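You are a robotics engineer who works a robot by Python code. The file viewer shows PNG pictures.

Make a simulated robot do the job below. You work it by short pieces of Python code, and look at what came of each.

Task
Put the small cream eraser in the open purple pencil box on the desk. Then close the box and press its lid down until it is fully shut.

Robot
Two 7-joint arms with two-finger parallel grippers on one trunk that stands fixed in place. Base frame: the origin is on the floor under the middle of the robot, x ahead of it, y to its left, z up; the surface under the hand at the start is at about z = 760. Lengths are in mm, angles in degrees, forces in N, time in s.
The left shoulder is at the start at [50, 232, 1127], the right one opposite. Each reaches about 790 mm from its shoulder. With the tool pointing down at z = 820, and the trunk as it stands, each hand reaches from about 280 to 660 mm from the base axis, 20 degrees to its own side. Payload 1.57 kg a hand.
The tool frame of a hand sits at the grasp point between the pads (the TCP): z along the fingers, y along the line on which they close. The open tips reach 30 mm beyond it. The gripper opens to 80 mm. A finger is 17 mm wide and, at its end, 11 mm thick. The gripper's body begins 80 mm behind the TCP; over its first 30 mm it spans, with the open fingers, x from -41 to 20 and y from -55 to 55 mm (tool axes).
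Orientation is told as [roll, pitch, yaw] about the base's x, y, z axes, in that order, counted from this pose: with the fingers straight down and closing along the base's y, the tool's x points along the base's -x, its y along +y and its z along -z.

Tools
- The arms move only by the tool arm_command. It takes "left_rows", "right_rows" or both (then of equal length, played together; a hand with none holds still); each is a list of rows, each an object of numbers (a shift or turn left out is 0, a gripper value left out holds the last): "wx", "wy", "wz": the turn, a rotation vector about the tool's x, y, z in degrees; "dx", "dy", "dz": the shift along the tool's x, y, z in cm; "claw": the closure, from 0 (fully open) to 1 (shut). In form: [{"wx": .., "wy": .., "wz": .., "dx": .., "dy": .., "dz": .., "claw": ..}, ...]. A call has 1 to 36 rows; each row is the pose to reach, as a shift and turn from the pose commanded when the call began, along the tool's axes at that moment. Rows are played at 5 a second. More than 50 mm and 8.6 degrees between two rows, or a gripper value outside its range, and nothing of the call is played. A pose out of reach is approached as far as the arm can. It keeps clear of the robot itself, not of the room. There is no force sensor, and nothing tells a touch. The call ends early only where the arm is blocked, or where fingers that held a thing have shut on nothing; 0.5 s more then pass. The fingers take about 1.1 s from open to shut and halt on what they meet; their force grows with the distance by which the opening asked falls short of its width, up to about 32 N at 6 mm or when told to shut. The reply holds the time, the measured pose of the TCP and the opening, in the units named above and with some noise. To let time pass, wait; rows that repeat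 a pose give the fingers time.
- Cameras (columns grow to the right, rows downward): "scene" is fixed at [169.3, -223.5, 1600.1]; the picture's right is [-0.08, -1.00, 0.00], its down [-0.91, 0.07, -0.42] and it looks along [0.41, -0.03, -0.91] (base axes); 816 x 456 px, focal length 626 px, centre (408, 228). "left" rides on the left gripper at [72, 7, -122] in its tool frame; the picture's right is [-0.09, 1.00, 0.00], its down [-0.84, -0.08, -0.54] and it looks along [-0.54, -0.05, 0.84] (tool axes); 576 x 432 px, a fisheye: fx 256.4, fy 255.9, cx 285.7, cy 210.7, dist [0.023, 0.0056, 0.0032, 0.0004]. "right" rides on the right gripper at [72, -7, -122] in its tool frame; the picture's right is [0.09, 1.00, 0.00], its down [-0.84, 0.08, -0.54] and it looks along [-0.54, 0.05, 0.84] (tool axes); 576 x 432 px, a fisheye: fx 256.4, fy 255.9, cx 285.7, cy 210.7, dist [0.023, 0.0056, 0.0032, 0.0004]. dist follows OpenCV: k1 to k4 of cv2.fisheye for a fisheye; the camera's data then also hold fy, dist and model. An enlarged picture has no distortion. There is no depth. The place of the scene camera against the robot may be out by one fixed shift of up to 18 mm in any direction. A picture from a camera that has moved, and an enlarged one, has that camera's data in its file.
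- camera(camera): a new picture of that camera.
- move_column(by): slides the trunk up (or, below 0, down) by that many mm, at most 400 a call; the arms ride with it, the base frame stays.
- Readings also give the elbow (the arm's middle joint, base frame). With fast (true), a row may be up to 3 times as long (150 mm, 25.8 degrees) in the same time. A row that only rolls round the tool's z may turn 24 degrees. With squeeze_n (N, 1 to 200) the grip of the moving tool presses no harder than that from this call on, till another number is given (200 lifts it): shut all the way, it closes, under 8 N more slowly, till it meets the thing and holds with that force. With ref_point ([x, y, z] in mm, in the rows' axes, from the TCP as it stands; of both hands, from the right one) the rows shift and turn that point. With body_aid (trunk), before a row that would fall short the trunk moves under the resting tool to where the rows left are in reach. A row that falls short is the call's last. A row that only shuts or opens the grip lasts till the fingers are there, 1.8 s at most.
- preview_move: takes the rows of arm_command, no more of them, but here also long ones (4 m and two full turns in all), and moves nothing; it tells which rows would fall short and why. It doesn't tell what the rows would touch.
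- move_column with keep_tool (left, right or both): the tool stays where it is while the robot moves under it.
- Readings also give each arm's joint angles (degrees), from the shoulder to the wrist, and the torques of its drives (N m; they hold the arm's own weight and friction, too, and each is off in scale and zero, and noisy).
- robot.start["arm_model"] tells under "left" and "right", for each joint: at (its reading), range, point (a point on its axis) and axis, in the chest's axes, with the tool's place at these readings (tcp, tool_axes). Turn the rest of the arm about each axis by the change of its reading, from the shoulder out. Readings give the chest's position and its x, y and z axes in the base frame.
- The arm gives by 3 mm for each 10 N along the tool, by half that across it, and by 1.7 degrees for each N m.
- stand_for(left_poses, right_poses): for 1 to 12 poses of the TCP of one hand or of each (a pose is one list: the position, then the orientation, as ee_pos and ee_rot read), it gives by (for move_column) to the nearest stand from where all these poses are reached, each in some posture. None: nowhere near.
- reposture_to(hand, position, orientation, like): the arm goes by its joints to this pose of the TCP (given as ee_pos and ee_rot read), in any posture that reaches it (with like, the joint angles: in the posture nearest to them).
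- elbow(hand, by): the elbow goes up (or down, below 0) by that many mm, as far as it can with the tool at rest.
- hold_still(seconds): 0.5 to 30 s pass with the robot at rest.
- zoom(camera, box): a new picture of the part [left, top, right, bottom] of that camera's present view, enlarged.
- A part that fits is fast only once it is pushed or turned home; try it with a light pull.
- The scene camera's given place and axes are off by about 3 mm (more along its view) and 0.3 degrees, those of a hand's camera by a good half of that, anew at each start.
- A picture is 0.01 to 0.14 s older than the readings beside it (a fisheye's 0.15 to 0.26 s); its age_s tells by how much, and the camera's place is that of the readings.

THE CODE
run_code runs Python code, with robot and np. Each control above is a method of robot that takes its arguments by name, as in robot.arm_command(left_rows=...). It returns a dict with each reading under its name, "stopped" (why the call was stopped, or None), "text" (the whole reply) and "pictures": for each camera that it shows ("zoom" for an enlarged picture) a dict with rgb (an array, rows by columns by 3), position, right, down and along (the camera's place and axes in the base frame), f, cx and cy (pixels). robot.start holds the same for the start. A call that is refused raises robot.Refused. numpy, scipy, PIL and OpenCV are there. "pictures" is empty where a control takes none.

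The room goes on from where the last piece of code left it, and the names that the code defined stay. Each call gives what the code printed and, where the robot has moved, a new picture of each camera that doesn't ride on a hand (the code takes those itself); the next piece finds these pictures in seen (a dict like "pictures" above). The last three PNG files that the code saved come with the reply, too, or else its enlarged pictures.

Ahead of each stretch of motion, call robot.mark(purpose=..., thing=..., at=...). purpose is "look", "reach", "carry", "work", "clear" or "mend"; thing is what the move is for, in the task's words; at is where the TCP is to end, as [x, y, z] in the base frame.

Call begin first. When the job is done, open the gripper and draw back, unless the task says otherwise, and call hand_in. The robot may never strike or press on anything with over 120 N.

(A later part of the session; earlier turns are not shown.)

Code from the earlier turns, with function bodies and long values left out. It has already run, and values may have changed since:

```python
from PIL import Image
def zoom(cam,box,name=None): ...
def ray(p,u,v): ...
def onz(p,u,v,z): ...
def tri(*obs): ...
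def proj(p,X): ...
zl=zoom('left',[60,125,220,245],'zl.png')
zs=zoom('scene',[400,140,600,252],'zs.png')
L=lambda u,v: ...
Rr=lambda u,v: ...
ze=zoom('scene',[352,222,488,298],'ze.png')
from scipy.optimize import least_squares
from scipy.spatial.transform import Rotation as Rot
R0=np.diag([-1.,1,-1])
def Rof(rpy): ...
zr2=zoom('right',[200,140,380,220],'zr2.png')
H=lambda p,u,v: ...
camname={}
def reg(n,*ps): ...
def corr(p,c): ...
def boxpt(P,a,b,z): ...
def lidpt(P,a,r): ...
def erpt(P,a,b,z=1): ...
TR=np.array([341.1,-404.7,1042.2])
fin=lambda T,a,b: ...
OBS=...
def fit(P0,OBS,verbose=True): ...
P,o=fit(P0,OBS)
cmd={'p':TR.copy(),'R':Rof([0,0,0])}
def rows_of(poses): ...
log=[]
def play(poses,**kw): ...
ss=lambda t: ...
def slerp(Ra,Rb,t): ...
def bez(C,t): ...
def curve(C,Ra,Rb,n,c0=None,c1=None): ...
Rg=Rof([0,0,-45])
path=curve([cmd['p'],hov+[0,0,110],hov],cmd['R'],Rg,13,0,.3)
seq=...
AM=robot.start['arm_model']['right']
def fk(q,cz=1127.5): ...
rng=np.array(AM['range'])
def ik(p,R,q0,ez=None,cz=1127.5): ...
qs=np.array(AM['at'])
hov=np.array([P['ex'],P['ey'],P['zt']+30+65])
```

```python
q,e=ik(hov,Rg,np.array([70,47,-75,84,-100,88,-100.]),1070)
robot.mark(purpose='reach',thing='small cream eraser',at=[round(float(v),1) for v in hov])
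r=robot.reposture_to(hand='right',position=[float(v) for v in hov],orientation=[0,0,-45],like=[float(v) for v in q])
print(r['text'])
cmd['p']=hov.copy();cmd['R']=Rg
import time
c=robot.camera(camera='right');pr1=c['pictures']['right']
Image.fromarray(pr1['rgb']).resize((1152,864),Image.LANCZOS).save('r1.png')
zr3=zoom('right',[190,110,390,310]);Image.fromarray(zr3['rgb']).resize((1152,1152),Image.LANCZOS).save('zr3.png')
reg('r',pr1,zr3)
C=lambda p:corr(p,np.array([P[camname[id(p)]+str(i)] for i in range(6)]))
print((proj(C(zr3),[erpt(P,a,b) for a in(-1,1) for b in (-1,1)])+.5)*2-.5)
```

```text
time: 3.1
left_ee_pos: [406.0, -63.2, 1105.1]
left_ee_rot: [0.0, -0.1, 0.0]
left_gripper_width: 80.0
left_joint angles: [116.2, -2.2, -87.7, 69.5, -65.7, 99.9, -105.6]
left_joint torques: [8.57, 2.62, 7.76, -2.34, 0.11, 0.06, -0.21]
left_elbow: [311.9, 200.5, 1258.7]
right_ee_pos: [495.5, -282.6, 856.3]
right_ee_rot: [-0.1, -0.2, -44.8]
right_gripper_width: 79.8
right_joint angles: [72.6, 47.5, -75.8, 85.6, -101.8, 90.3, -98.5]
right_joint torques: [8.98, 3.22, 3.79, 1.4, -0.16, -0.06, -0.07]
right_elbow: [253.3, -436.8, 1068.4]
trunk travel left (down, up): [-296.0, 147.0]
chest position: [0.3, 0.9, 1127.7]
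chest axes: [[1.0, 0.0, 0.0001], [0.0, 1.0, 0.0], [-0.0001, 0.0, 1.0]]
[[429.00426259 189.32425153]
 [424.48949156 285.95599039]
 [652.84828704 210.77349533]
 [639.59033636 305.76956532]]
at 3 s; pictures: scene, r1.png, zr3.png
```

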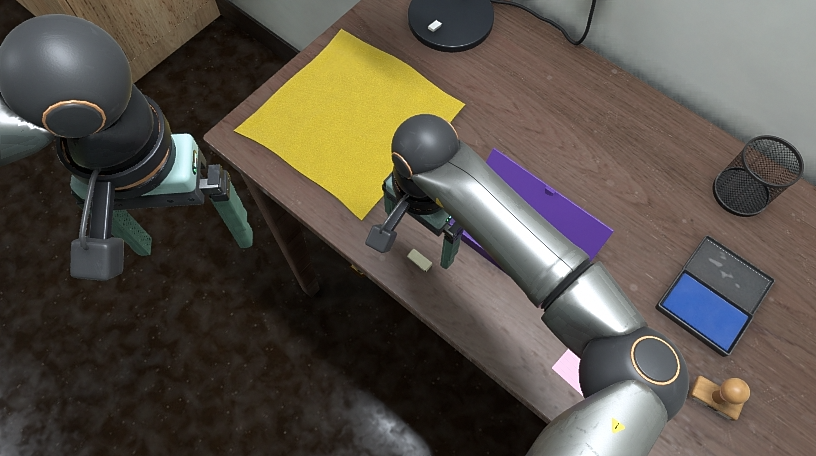

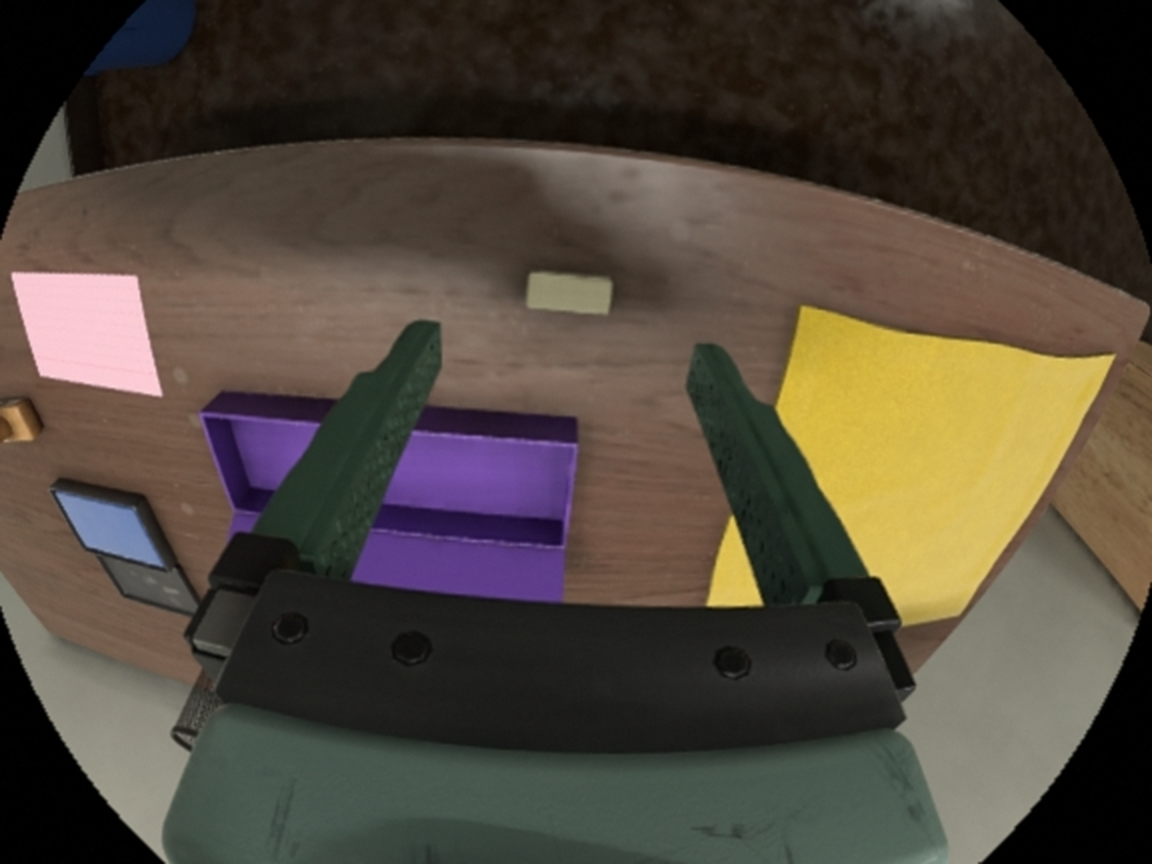

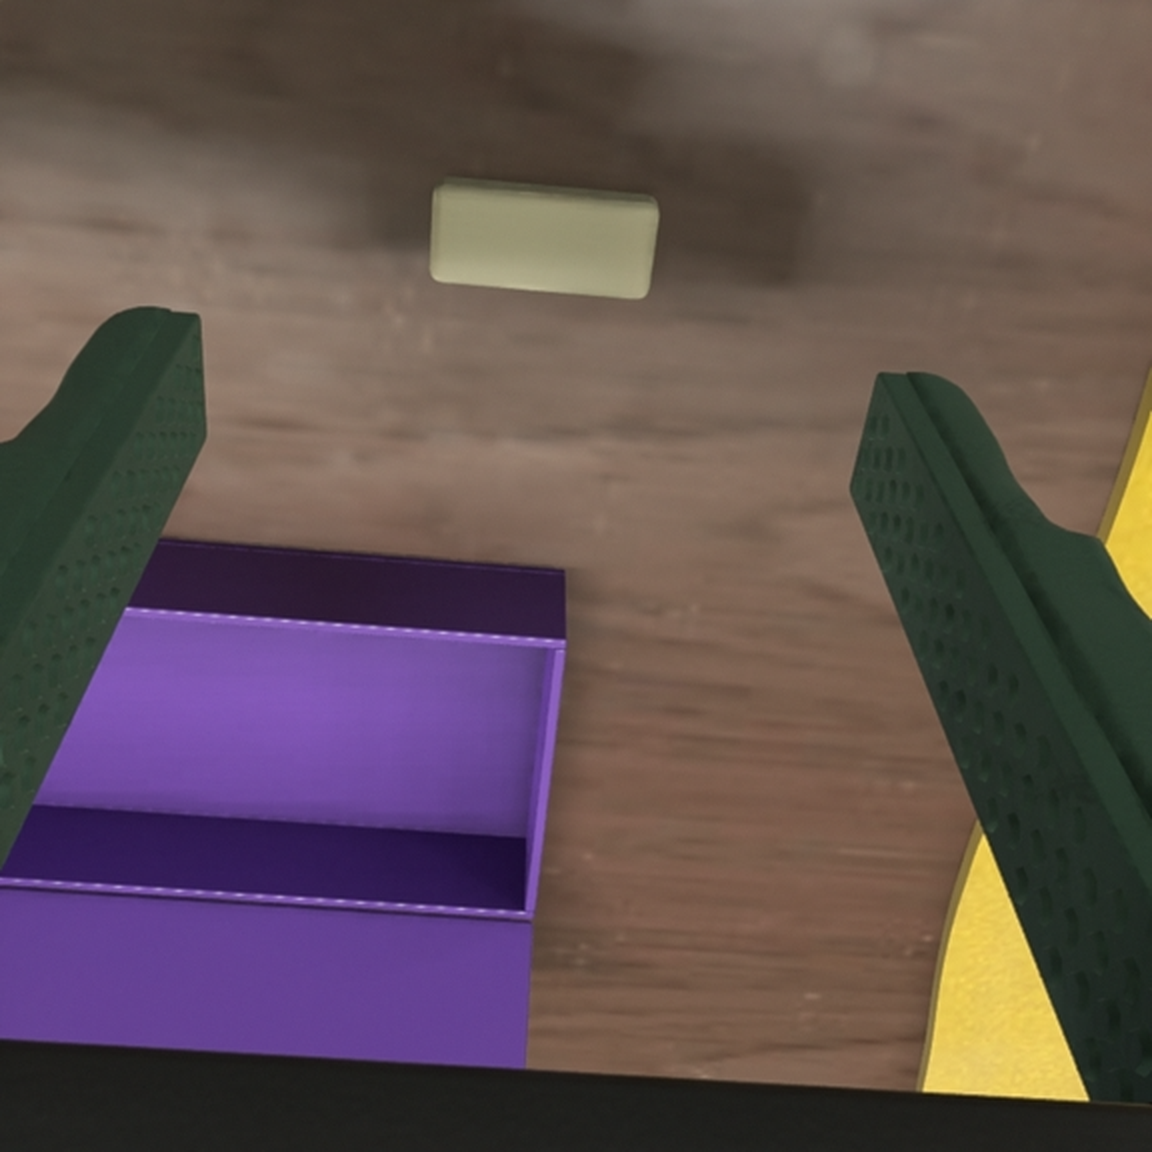

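```python
zs2=zoom('scene',[352,205,488,281],'zs2.png');reg('s',zs2)
zr4=zoom('right',[50,120,190,270]);Image.fromarray(zr4['rgb']).resize((1152,1152),Image.LANCZOS).save('zr4.png');reg('r',zr4)
zl3=zoom('left',[150,130,220,200]);Image.fromarray(zl3['rgb']).resize((1152,1152),Image.LANCZOS).save('zl3.png');reg('l',zl3)
T1=np.array(r['right_ee_pos']);R1=Rof(r['right_ee_rot'])
fin2=lambda T,R,a,b:(lambda P:T+R@np.array([a*P['fw'],b*P['fg'],P['fl']]))
for a in(1,-1):
    for b in (1,-1): print(a,b,proj(C(zs2),fin2(T1,R1,a,b)(P)),proj(C(zl3),fin2(T1,R1,a,b)(P))*2+.5)
```

```text
1 1 [[247.58447309 147.10185871]] [[742.9628658  901.69233941]]
1 -1 [[527.1001459  363.32278501]] [[149.01380574 526.9335558 ]]
-1 1 [[293.74491352  97.73542061]] [[685.69734529 985.30981506]]
-1 -1 [[572.74217889 311.34637719]] [[ 97.39951538 621.93730879]]
at 3 s; pictures: zs2.png, zr4.png, zl3.png
```

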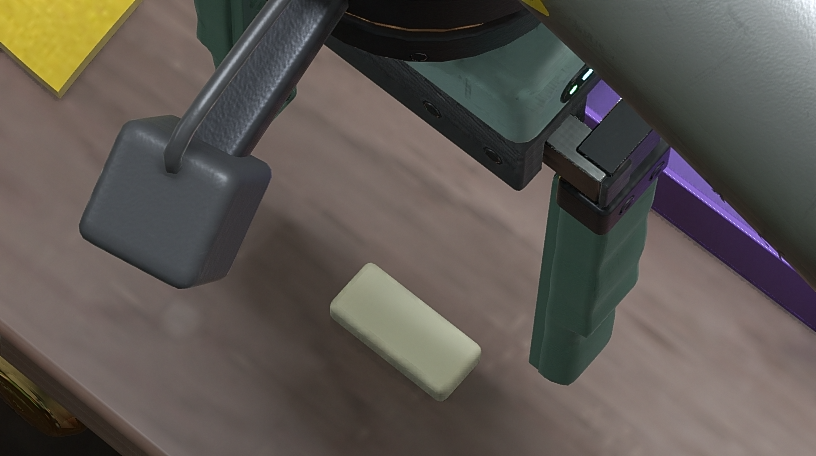

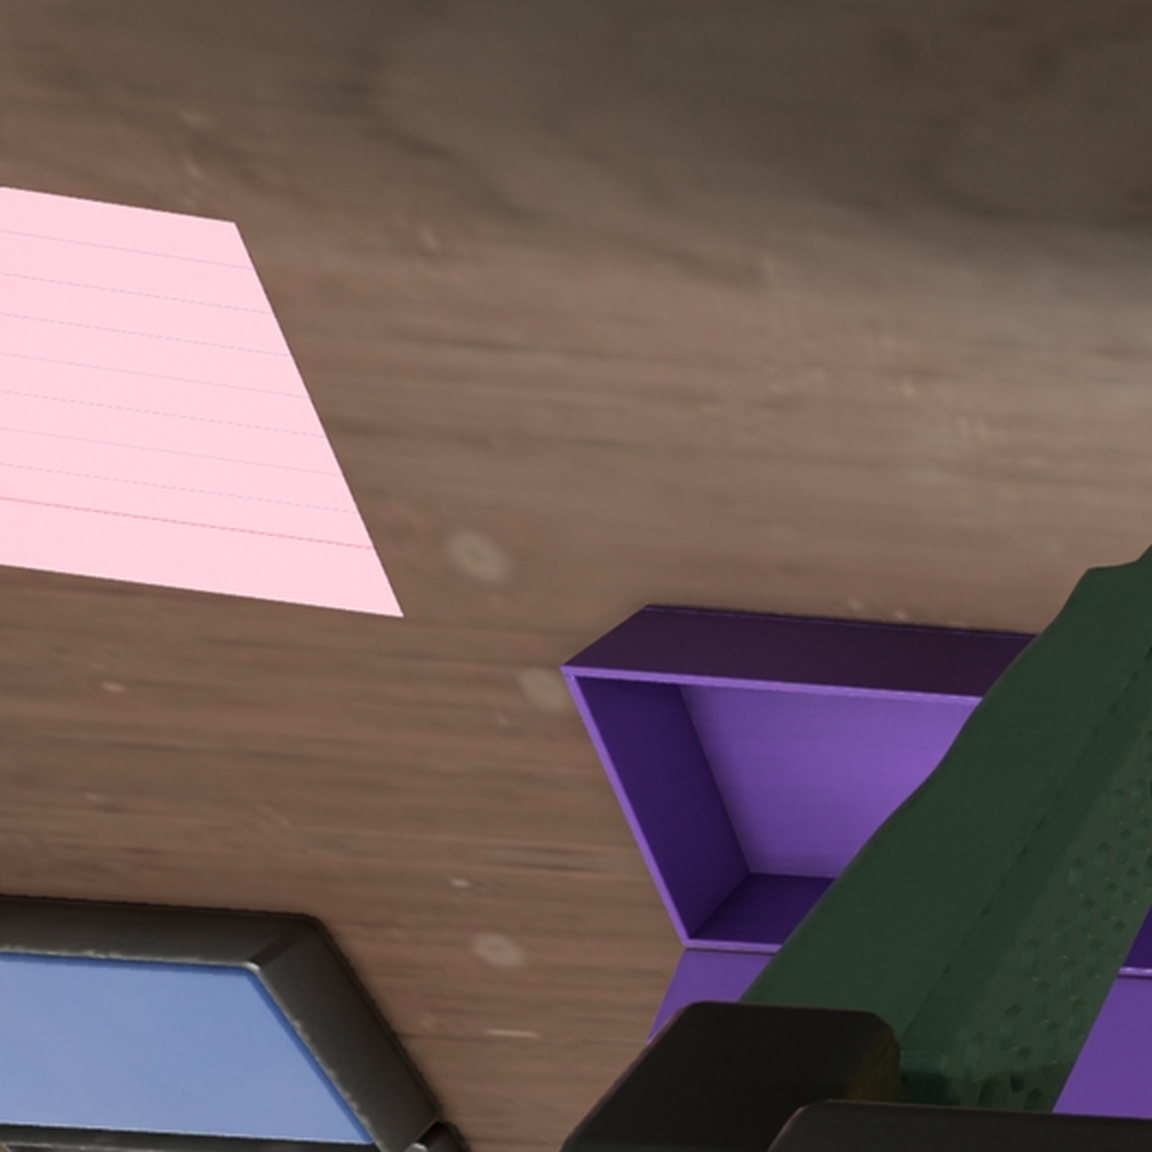

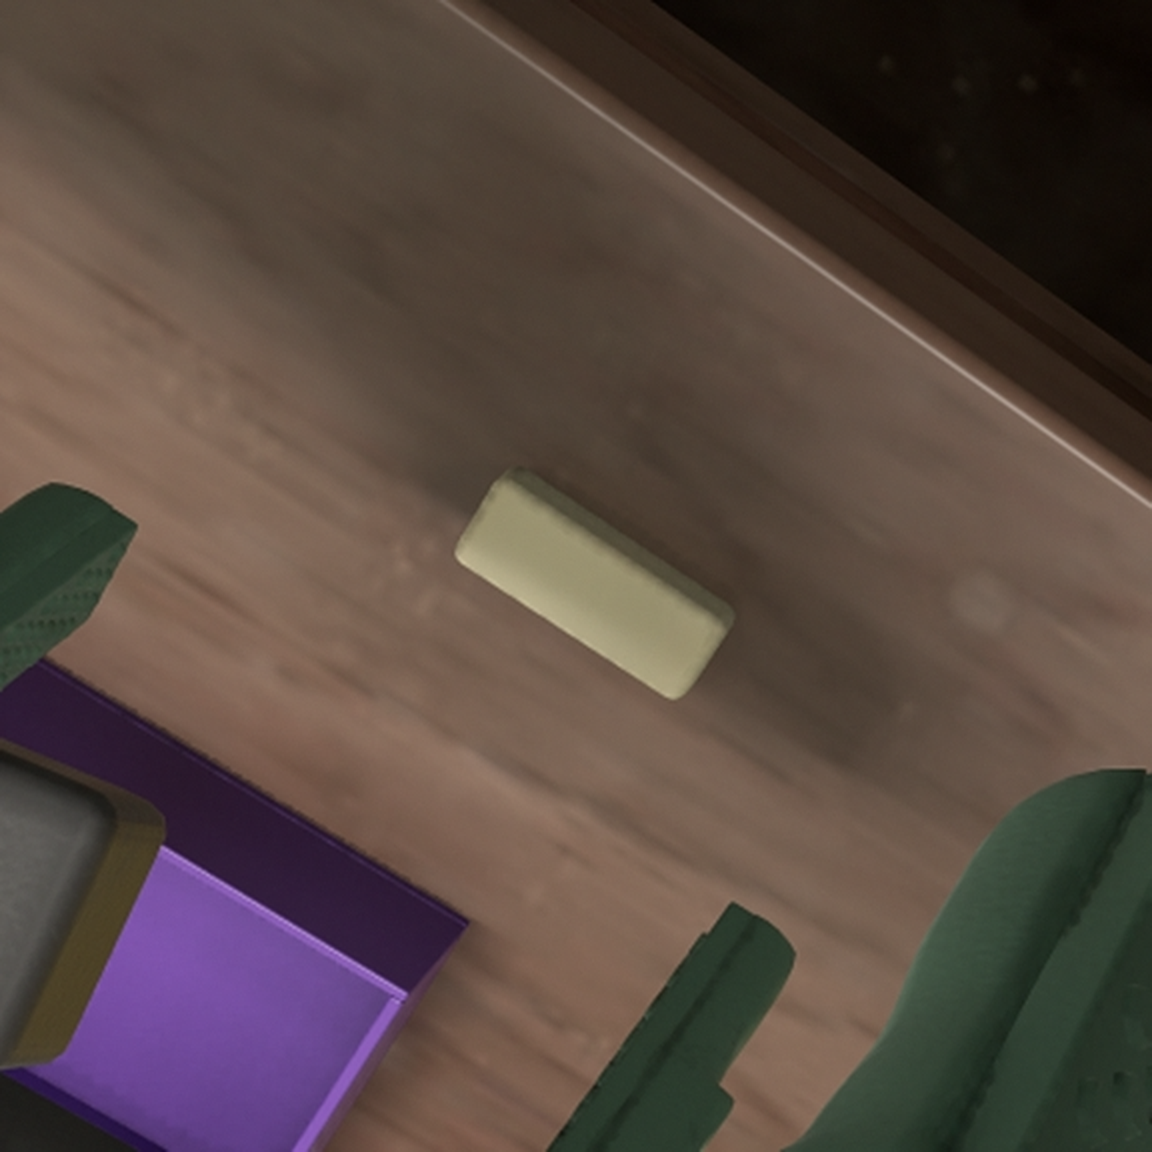

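```python
P.update(s3x=505,s3y=-235)
OBS2=OBS+[
(lambda P:boxpt(P,P['bl']/2,0,P['bh']),[H(zr3,566,640),H(zl3,411,994)]),
(lambda P:boxpt(P,P['bl']/2,0,0),[H(zr3,565,569),H(zl3,470,922)]),
(lambda P:boxpt(P,P['bl']/2,P['bw'],P['bh']),[H(zr3,533,918)]),
(lambda P:boxpt(P,-P['bl']/2,0,P['bh']),[H(zr4,561,665)]),
(lambda P:boxpt(P,-P['bl']/2,0,0),[H(zr4,648,604)]),
(lambda P:boxpt(P,-P['bl']/2,P['bw'],P['bh']),[H(zr4,684,946)]),
(lambda P:np.array([P['p1x'],P['p1y'],P['zt']+.3]),[H(zr4,403,617)]),
(lambda P:np.array([P['p2x'],P['p2y'],P['zt']+.3]),[H(zr4,235,222)]),
(lambda P:np.array([P['s1x'],P['s1y'],P['zt']]),[H(zr4,478,556)]),
(lambda P:np.array([P['s3x'],P['s3y'],P['zt']]),[H(zr3,848,60),H(zl3,981,601),(ze,180,217)]),
(lambda P:erpt(P,-1,1),[H(zr3,430,281),H(zl3,451,556)]),
(lambda P:erpt(P,1,1),[H(zr3,646,300),H(zl3,678,703)]),
(lambda P:erpt(P,1,-1),[H(zr3,660,205)]),
(lambda P:erpt(P,-1,-1),[H(zr3,434,186)]),
(lambda P:erpt(P,1,-1,0.1),[H(zl3,738,611)]),
(lambda P:erpt(P,-1,-1,0.1),[H(zl3,520,464),(zs2,441,404)]),
(fin2(T1,R1,1,-1),[(zs2,529,361),H(zl3,138,525)]),
(fin2(T1,R1,1,1),[H(zl3,733,902)]),
(fin2(T1,R1,-1,-1),[H(zl3,87,619)]),
(fin2(T1,R1,-1,1),[(zs2,296,96)]),
]
P,o=fit(P,OBS2)
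```

```text
rms 0.9018004734261473 max 3.775724157682484
zt 759.60±0.68, bx 478.66±0.13, by -392.25±0.17, ba 45.09±0.06, bl 199.94±0.18, bw 70.02±0.22, bh 23.55±0.19, la 121.28±0.44, ll 72.21±0.27, ex 495.89±0.15, ey -282.40±0.15, ea 45.14±0.21, el 35.54±0.14, ew 15.74±0.16, eh 6.28±0.37, fw 8.05±0.05, fg 40.63±0.08, fl 29.73±0.63, p1x 378.41±0.22, p1y -503.02±0.28, p2x 328.50±0.22, p2y -445.63±0.26, s1x 381.83±0.22, s1y -478.48±0.28, s2x 404.70±0.27, s2y -498.65±0.29, s0 15.05±0.64, s1 1.79±0.55, s2 -4.47±0.68, s3 0.01±0.04, s4 0.03±0.05, s5 -0.05±0.03, l0 -2.01±0.13, l1 -1.02±0.37, l2 -2.13±0.65, l3 0.16±0.04, l4 -0.10±0.03, l5 -0.04±0.04, r0 0.93±0.14, r1 -0.53±0.36, r2 3.89±0.60, r3 -0.04±0.04, r4 0.17±0.04, r5 0.02±0.05, s3x 504.99±0.19, s3y -228.93±0.18
at 3 s; pictures: none, as the robot has not moved
```

```python
g=np.array([495.7,-282.8,790.0])
path=curve([cmd['p'],g],Rg,Rg,7,0,.4)
pv=robot.preview_move(right_rows=rows_of(path))['text'];print(pv)
assert 'every row' in pv
robot.mark(purpose='reach',thing='small cream eraser',at=[float(v) for v in g])
r=play(path+[(g,Rg,1.0)],squeeze_n=14)
z=zoom('right',[220,120,350,250]);Image.fromarray(z['rgb']).resize((1152,1152),Image.LANCZOS).save('a.png')
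z=zoom('left',[150,130,220,200]);Image.fromarray(z['rgb']).resize((1152,1152),Image.LANCZOS).save('b.png')
```

```text
every row is in reach
stopped None t 5.9 cmd [ 495.7 -282.8  790. ]
  right_ee_pos [496.1, -282.2, 790.7]
  right_ee_rot [-0.1, 0.1, -45.0]
  right_gripper_width 35.4
  right_joint angles [66.4, 45.3, -78.1, 80.7, -105.4, 82.5, -100.2]
  right_joint torques [9.05, 3.26, 3.43, 1.36, -0.02, 0.12, -0.1]
  right_elbow [248.3, -428.2, 1043.3]
  right joints allow a turn about the tool's z of [280.0, -70.0]
  chest position [0.4, 0.9, 1127.7]
at 6 s; pictures: scene, a.png, b.png
```

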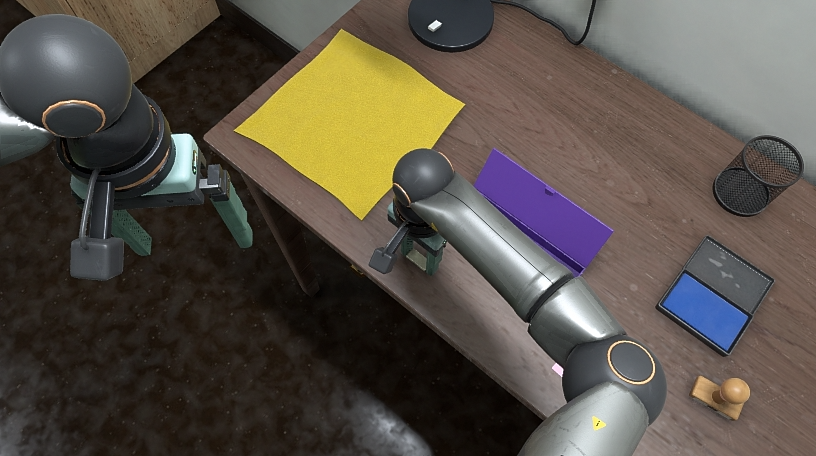

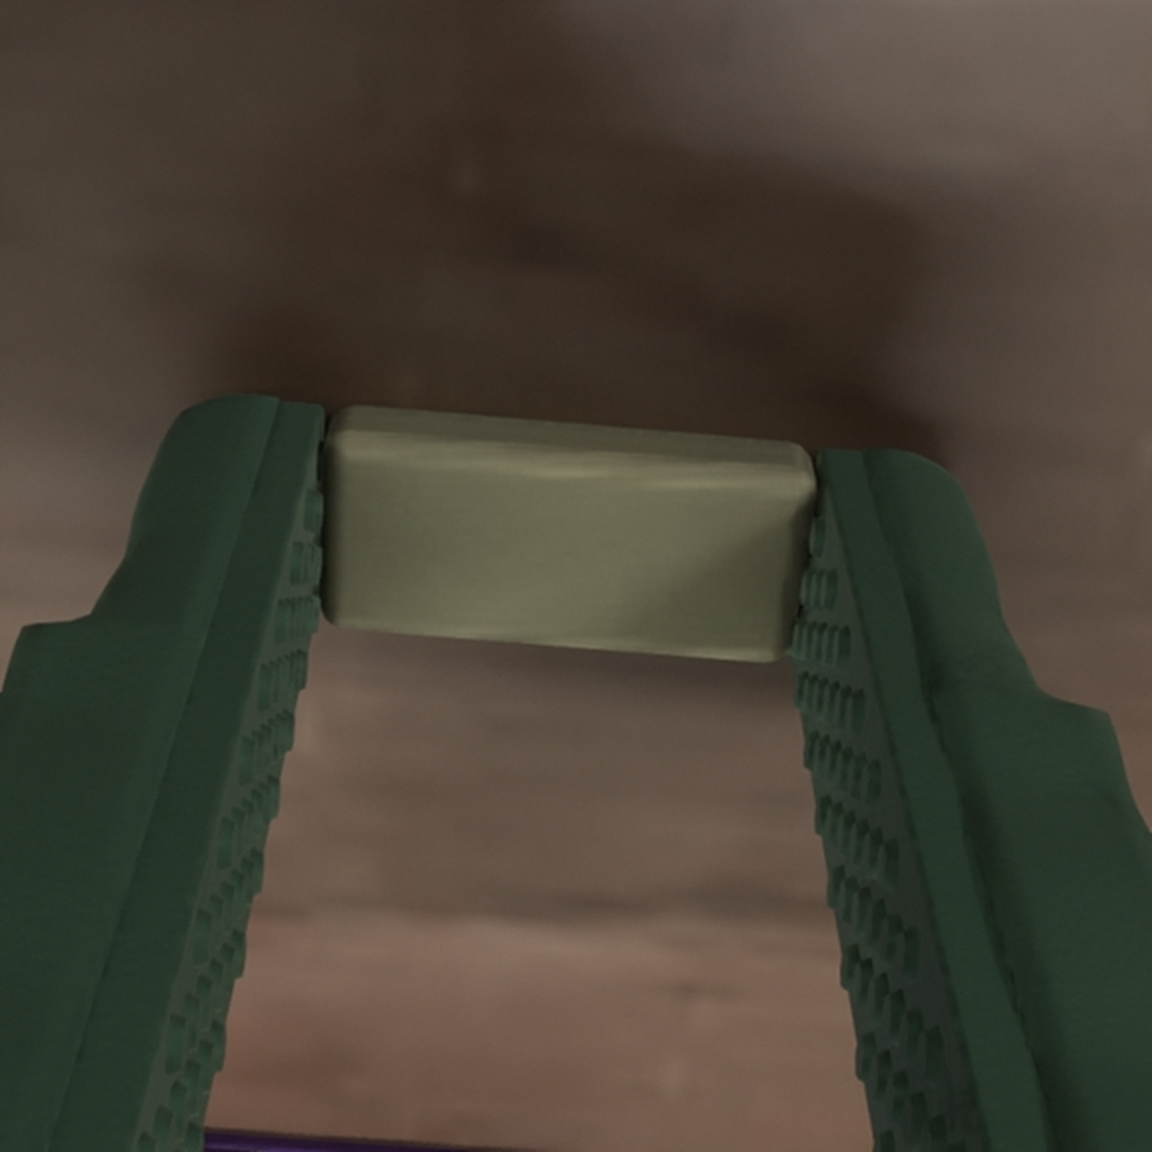

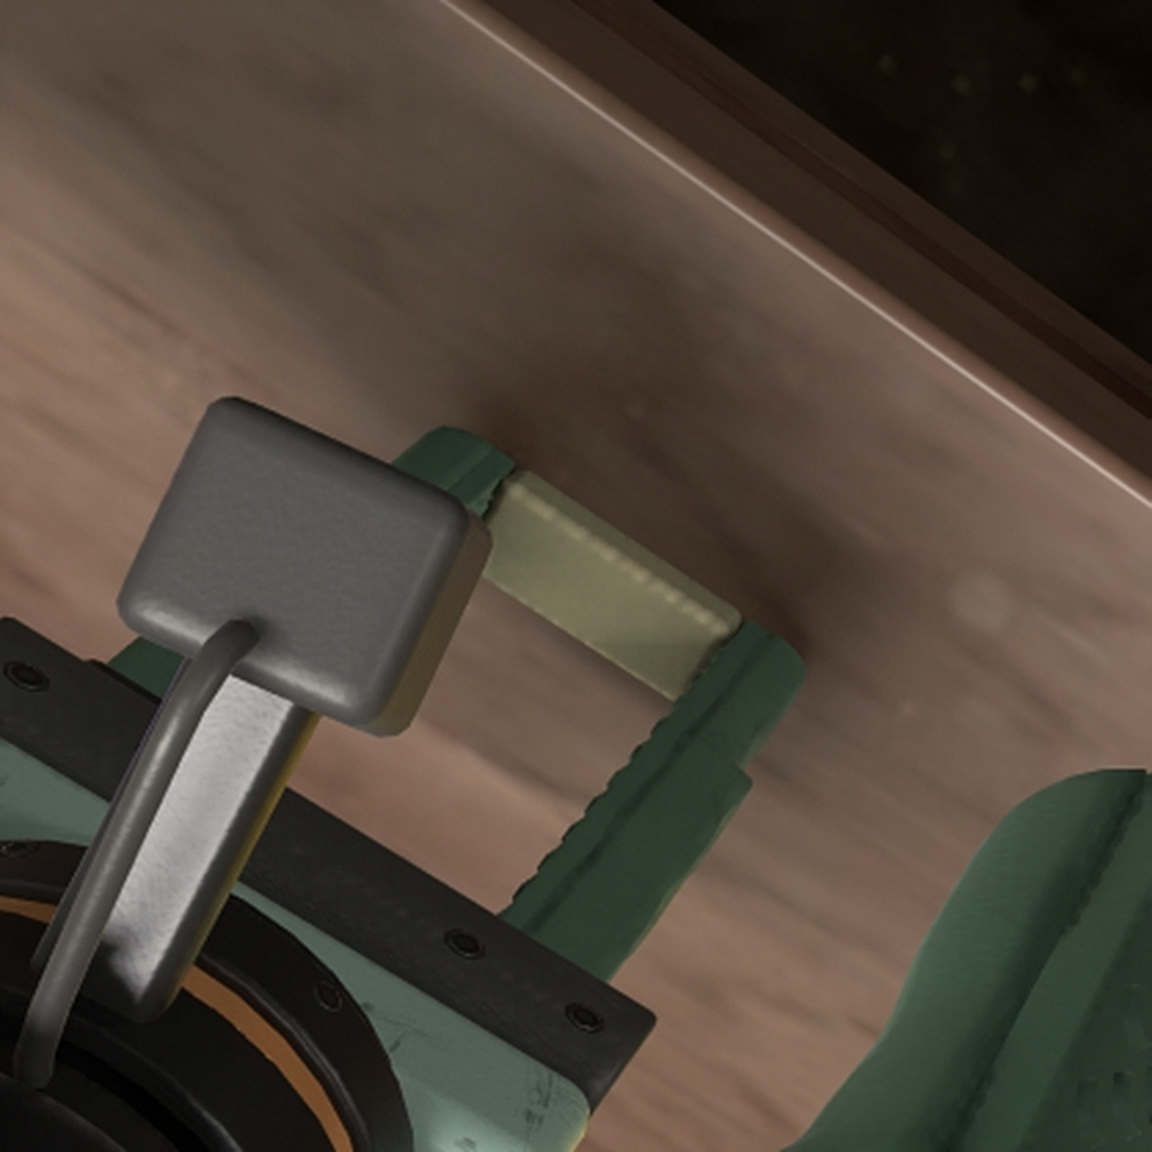

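```python
print(tri((C(zr3),)+H(zr3,527,837)[1:],(C(zs),294,224),(C(zr2),)+H(zr2,571,946)[1:]))
print(tri((C(zr4),)+H(zr4,749,873)[1:],(C(zl),)+L(380,351)[1:]))
def tobox(X):
    t=np.radians(P['ba']);d=np.array(X)-[P['bx'],P['by'],P['zt']]
    return np.array([d@[np.cos(t),np.sin(t),0],d@[np.sin(t),-np.cos(t),0],d[2]])
pl_=boxpt(P,15,35,0);pl_[2]=792.6
path=curve([g,g+[0,0,70],(g+pl_)/2+[0,0,60],pl_+[0,0,85],pl_+[0,0,45],pl_],Rg,Rg,15)
for p,_,_ in path: print((tobox(p)-[0,0,30]).round(0))
print(robot.preview_move(right_rows=rows_of(path))['text'])
```

```text
(array([ 596.4, -371.1,  761.1]), [0.8, 0.2, 0.6])
(array([ 457.3, -506.8,  764.9]), [0.1, 0.1])
[ 90. -65.   3.]
[ 89. -65.  10.]
[ 88. -63.  22.]
[ 84. -58.  35.]
[ 77. -48.  47.]
[ 67. -35.  57.]
[ 56. -19.  63.]
[43. -3. 65.]
[31. 13. 63.]
[22. 26. 54.]
[17. 33. 39.]
[15. 35. 24.]
[15. 35. 13.]
[15. 35.  6.]
[15. 35.  3.]
every row is in reach
at 6 s; pictures: scene
```

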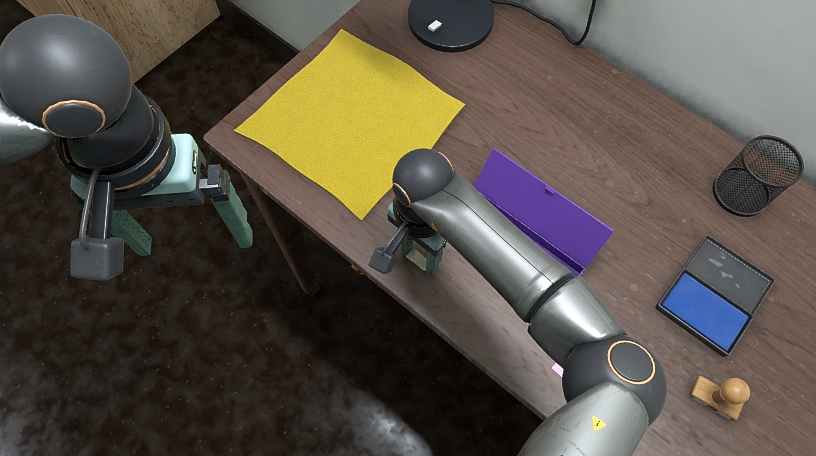

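```python
robot.mark(purpose='carry',thing='small cream eraser',at=[round(float(v),1) for v in pl_])
r=play(path)
c=robot.camera(camera='right');pr2=c['pictures']['right']
Image.fromarray(pr2['rgb']).resize((1152,864),Image.LANCZOS).save('r2.png')
z=zoom('right',[210,110,360,260]);Image.fromarray(z['rgb']).resize((1152,1152),Image.LANCZOS).save('a.png')
z=zoom('left',[70,130,180,240]);Image.fromarray(z['rgb']).resize((1152,1152),Image.LANCZOS).save('b.png')
```

```text
stopped None t 9.2 cmd [ 514.  -406.3  792.6]
  right_ee_pos [513.8, -406.6, 792.7]
  right_ee_rot [-0.1, 0.0, -45.0]
  right_gripper_width 35.4
  right_joint angles [66.9, 50.9, -75.6, 64.4, -101.4, 80.5, -122.4]
  right_joint torques [8.92, 4.9, 3.09, 1.39, -0.13, 0.01, -0.03]
  right_elbow [236.0, -448.4, 1056.0]
  right joints allow a turn about the tool's z of [300.0, -50.0]
  chest position [0.4, 0.9, 1127.7]
at 9 s; pictures: scene, r2.png, a.png, b.png
```

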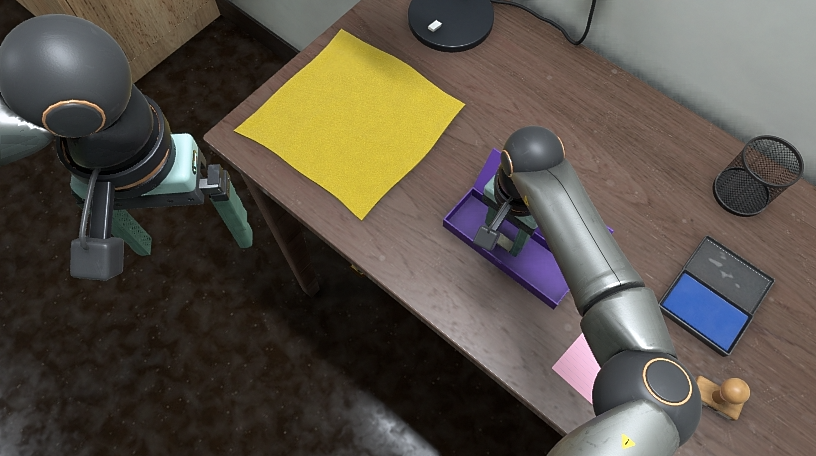

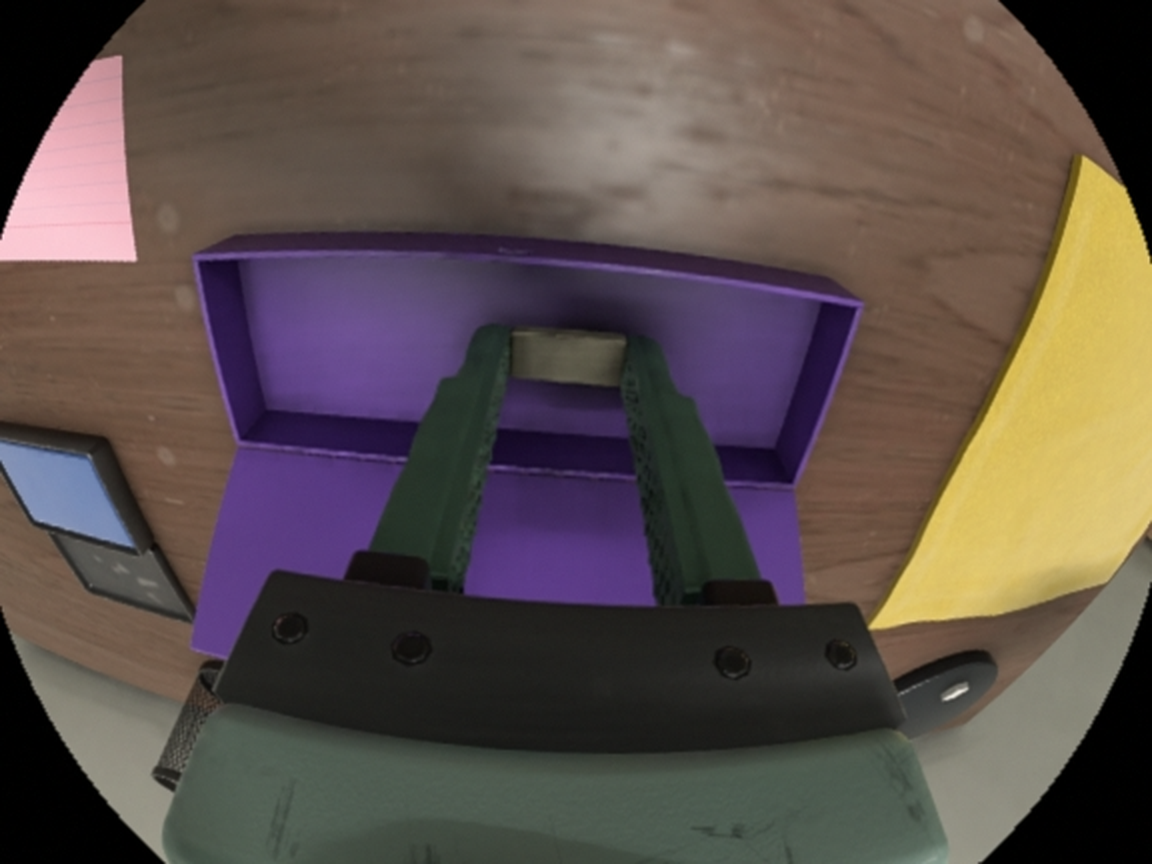

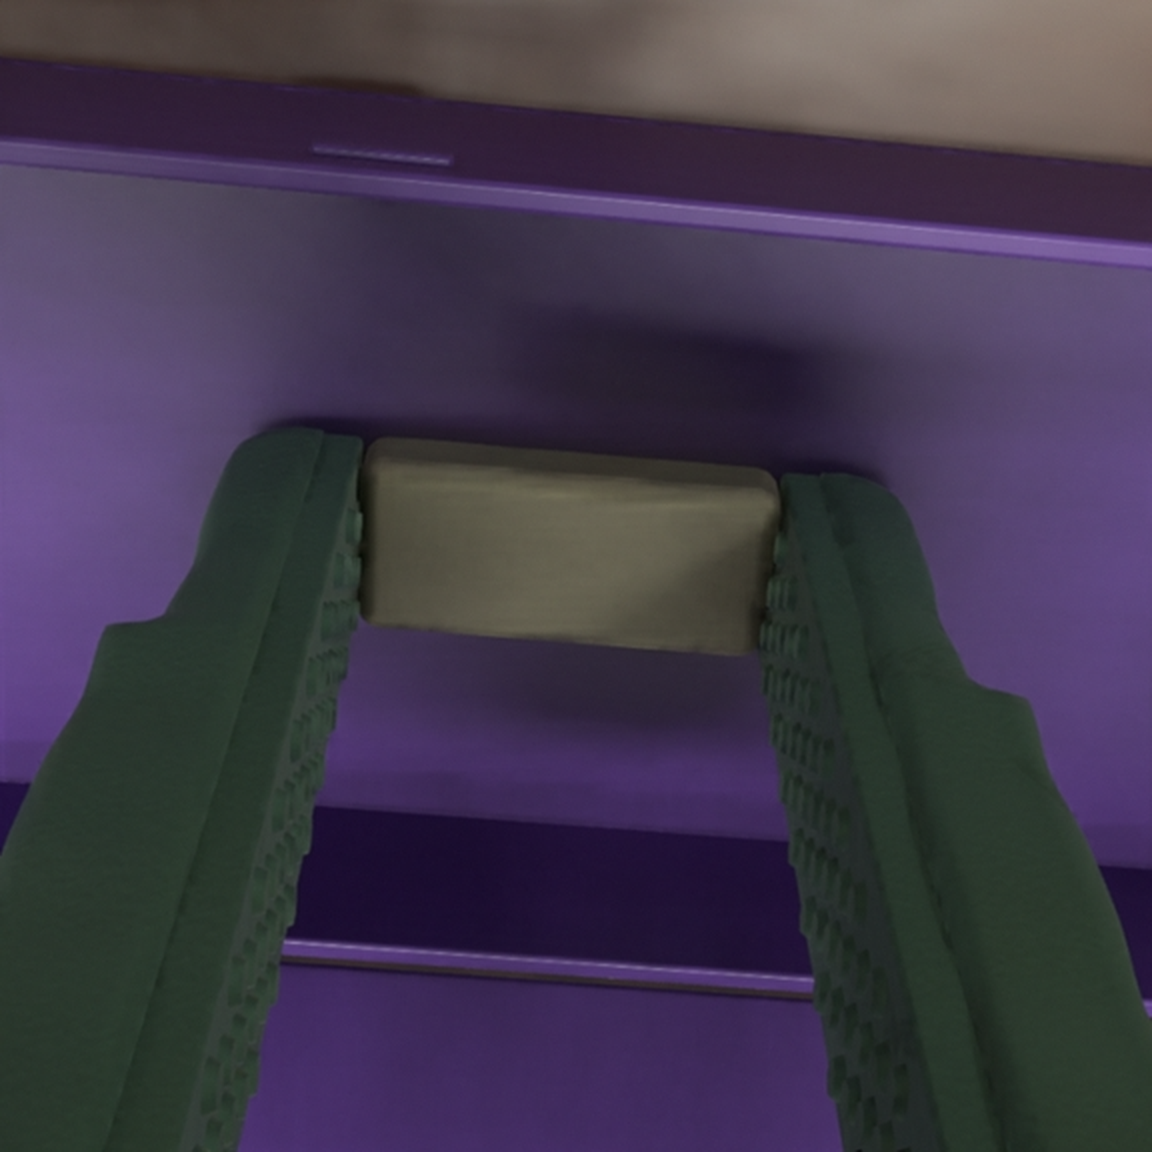

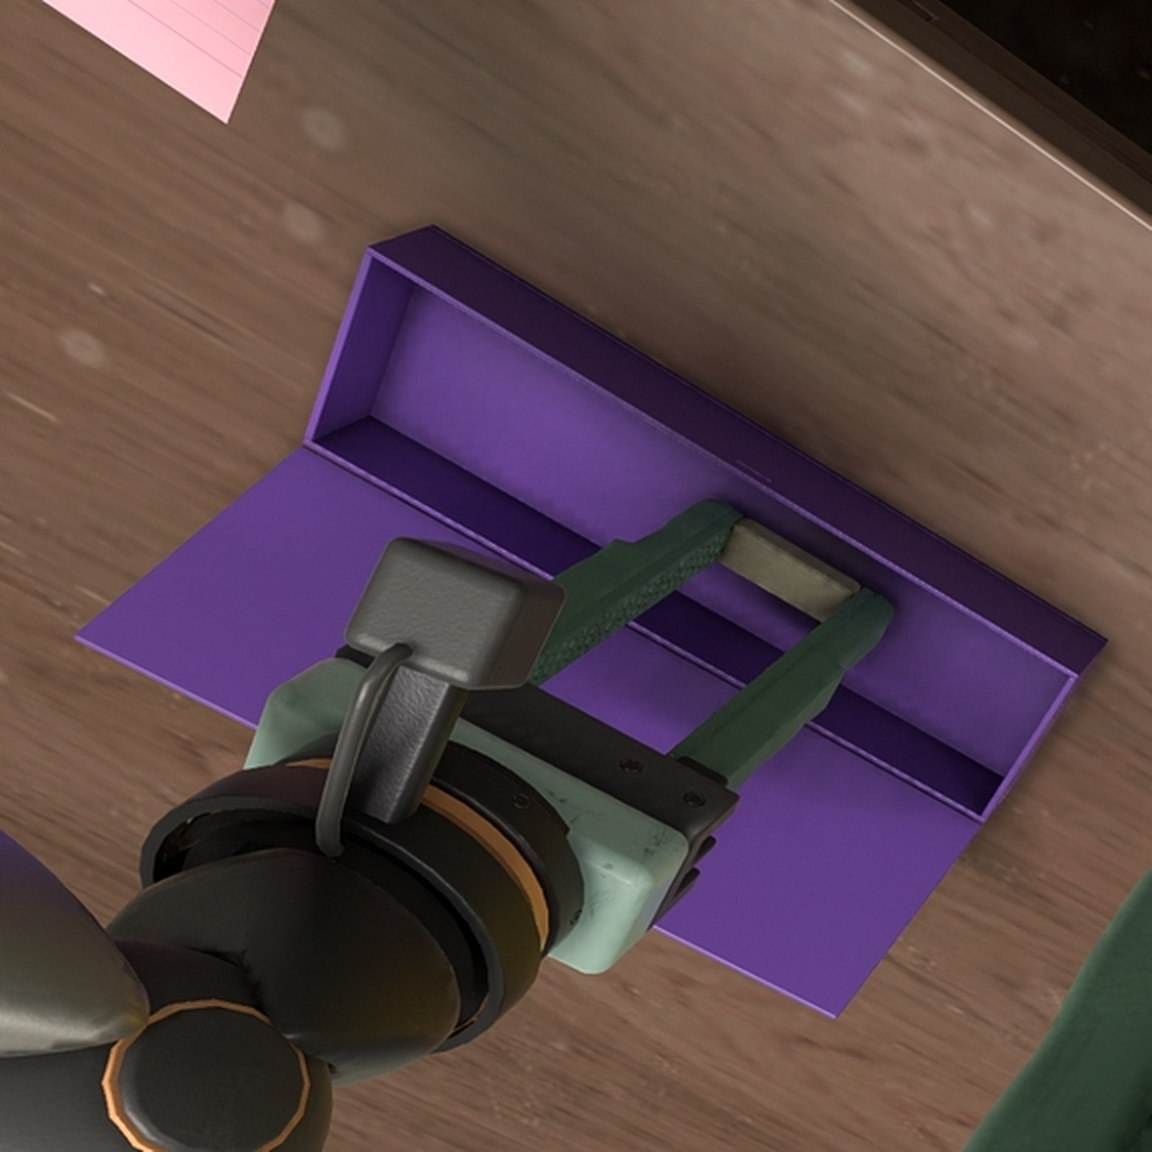

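```python
t=np.radians(P['ba']);U=np.array([np.cos(t),np.sin(t),0]);W=np.array([np.sin(t),-np.cos(t),0]);Z=np.array([0,0,1.])
def tilt(phi):
    f=np.radians(phi);z=-Z*np.cos(f)+W*np.sin(f);x=-W*np.cos(f)-Z*np.sin(f)
    return np.stack([x,np.cross(z,x),z],1)
print(np.abs(tilt(0)-Rg).max())
OFF=np.array([8.3,0,29.8])
def cpose(a,b,z,phi):
    R=tilt(phi);return (boxpt(P,a,b,z)-R@OFF,R,None)
from scipy.interpolate import CubicSpline
def spl(way,n):
    way=np.array(way,float);S=np.r_[0,np.cumsum(np.linalg.norm(np.diff(way[:,:3],axis=0),axis=1))]
    cs=CubicSpline(S,way,bc_type='natural');return np.array([cs(ss(i/n)*S[-1]) for i in range(1,n+1)])
c0=tobox(cmd['p']+cmd['R']@OFF);print(c0)
def over(a,phi):
    return spl([[*c0,0],[14,27,25,0],[10+a*.1,36,62,phi*.2],[4+a*.5,62,92,phi*.55],[a*.9,94,103,phi*.9],[a,114,97,phi],[a,119,84,phi],[a,118,72,phi]],15)
for a,phi in ((0,0),(0,4),(0,7),(-15,4),(-15,6),(-15,8),(-25,5)):
    w=over(a,phi);print(a,phi,robot.preview_move(right_rows=rows_of([cpose(*x) for x in w]))['text'])
print(w.round(0))
```

```text
0.0011147027329614367
[15.01307405 26.7000103   3.203608  ]
0 0 every row is in reach
0 4 every row is in reach
0 7 every row is in reach
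-15 4 every row is in reach
-15 6 every row is in reach
-15 8 every row is in reach
-25 5 every row is in reach
[[ 15.  27.   6.  -0.]
 [ 15.  27.  12.  -0.]
 [ 14.  27.  23.  -0.]
 [ 13.  28.  36.   0.]
 [ 10.  32.  51.   1.]
 [  6.  38.  67.   1.]
 [ -0.  49.  80.   2.]
 [ -8.  62.  92.   3.]
 [-16.  76. 100.   4.]
 [-22.  93. 103.   4.]
 [-25. 109. 101.   5.]
 [-25. 117.  91.   5.]
 [-25. 119.  81.   5.]
 [-25. 118.  74.   5.]
 [-25. 118.  72.   5.]]
at 9 s; pictures: scene
```

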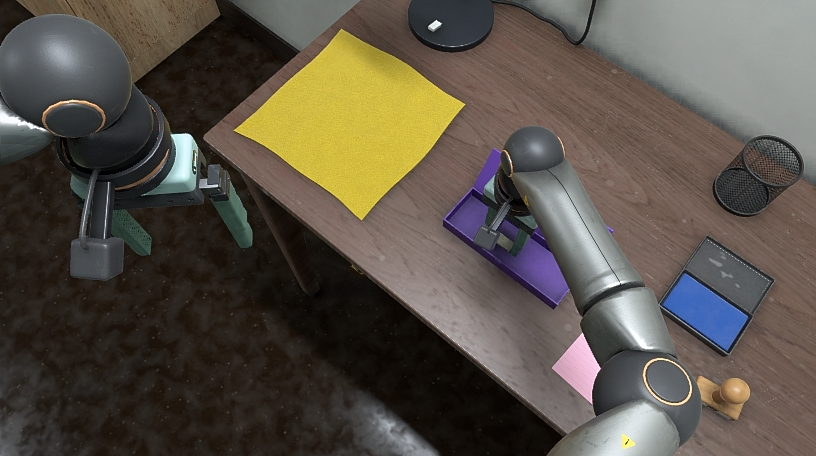

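```python
at=lambda p:[round(float(v),1) for v in p]
robot.mark(purpose='clear',thing='small cream eraser',at=at(cmd['p']))
r=play([(cmd['p'].copy(),cmd['R'],0.42)])
assert r['right_gripper_width']>43
w=over(0,5);path=[cpose(*x) for x in w]
robot.mark(purpose='reach',thing='lid of the purple pencil box',at=at(path[-1][0]))
r=play(path)
c=robot.camera(camera='right');pr3=c['pictures']['right'];reg('r',pr3)
Image.fromarray(pr3['rgb']).resize((1152,864),Image.LANCZOS).save('r3.png')
z=zoom('left',[60,130,180,250]);Image.fromarray(z['rgb']).resize((1152,1152),Image.LANCZOS).save('b.png')
```

```text
stopped None t 9.8 cmd [ 514.  -406.3  792.6]
  right_ee_pos [513.7, -407.0, 792.7]
  right_ee_rot [-0.1, 0.0, -45.0]
  right_gripper_width 46.3
  right_joint angles [66.9, 51.0, -75.6, 64.4, -101.4, 80.5, -122.4]
  right_joint torques [9.02, 4.12, 3.19, 0.73, -0.05, 0.09, -0.15]
  right_elbow [235.9, -448.0, 1054.9]
  right joints allow a turn about the tool's z of [300.0, -50.0]
  chest position [0.4, 0.9, 1127.7]
stopped None t 13.2 cmd [ 566.2 -479.6  862. ]
  right_ee_pos [566.8, -479.0, 861.0]
  right_ee_rot [0.2, -5.0, -45.0]
  right_gripper_width 46.3
  right_joint angles [77.7, 44.0, -74.2, 40.2, -104.3, 83.9, -139.7]
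  right_joint torques [9.7, 2.44, 2.17, 1.2, -0.11, -0.08, -0.07]
  right_elbow [272.0, -421.2, 1088.7]
  right joints allow a turn about the tool's z of [310.0, -30.0]
  chest position [0.4, 0.9, 1127.7]
at 13 s; pictures: scene, r3.png, b.png
```

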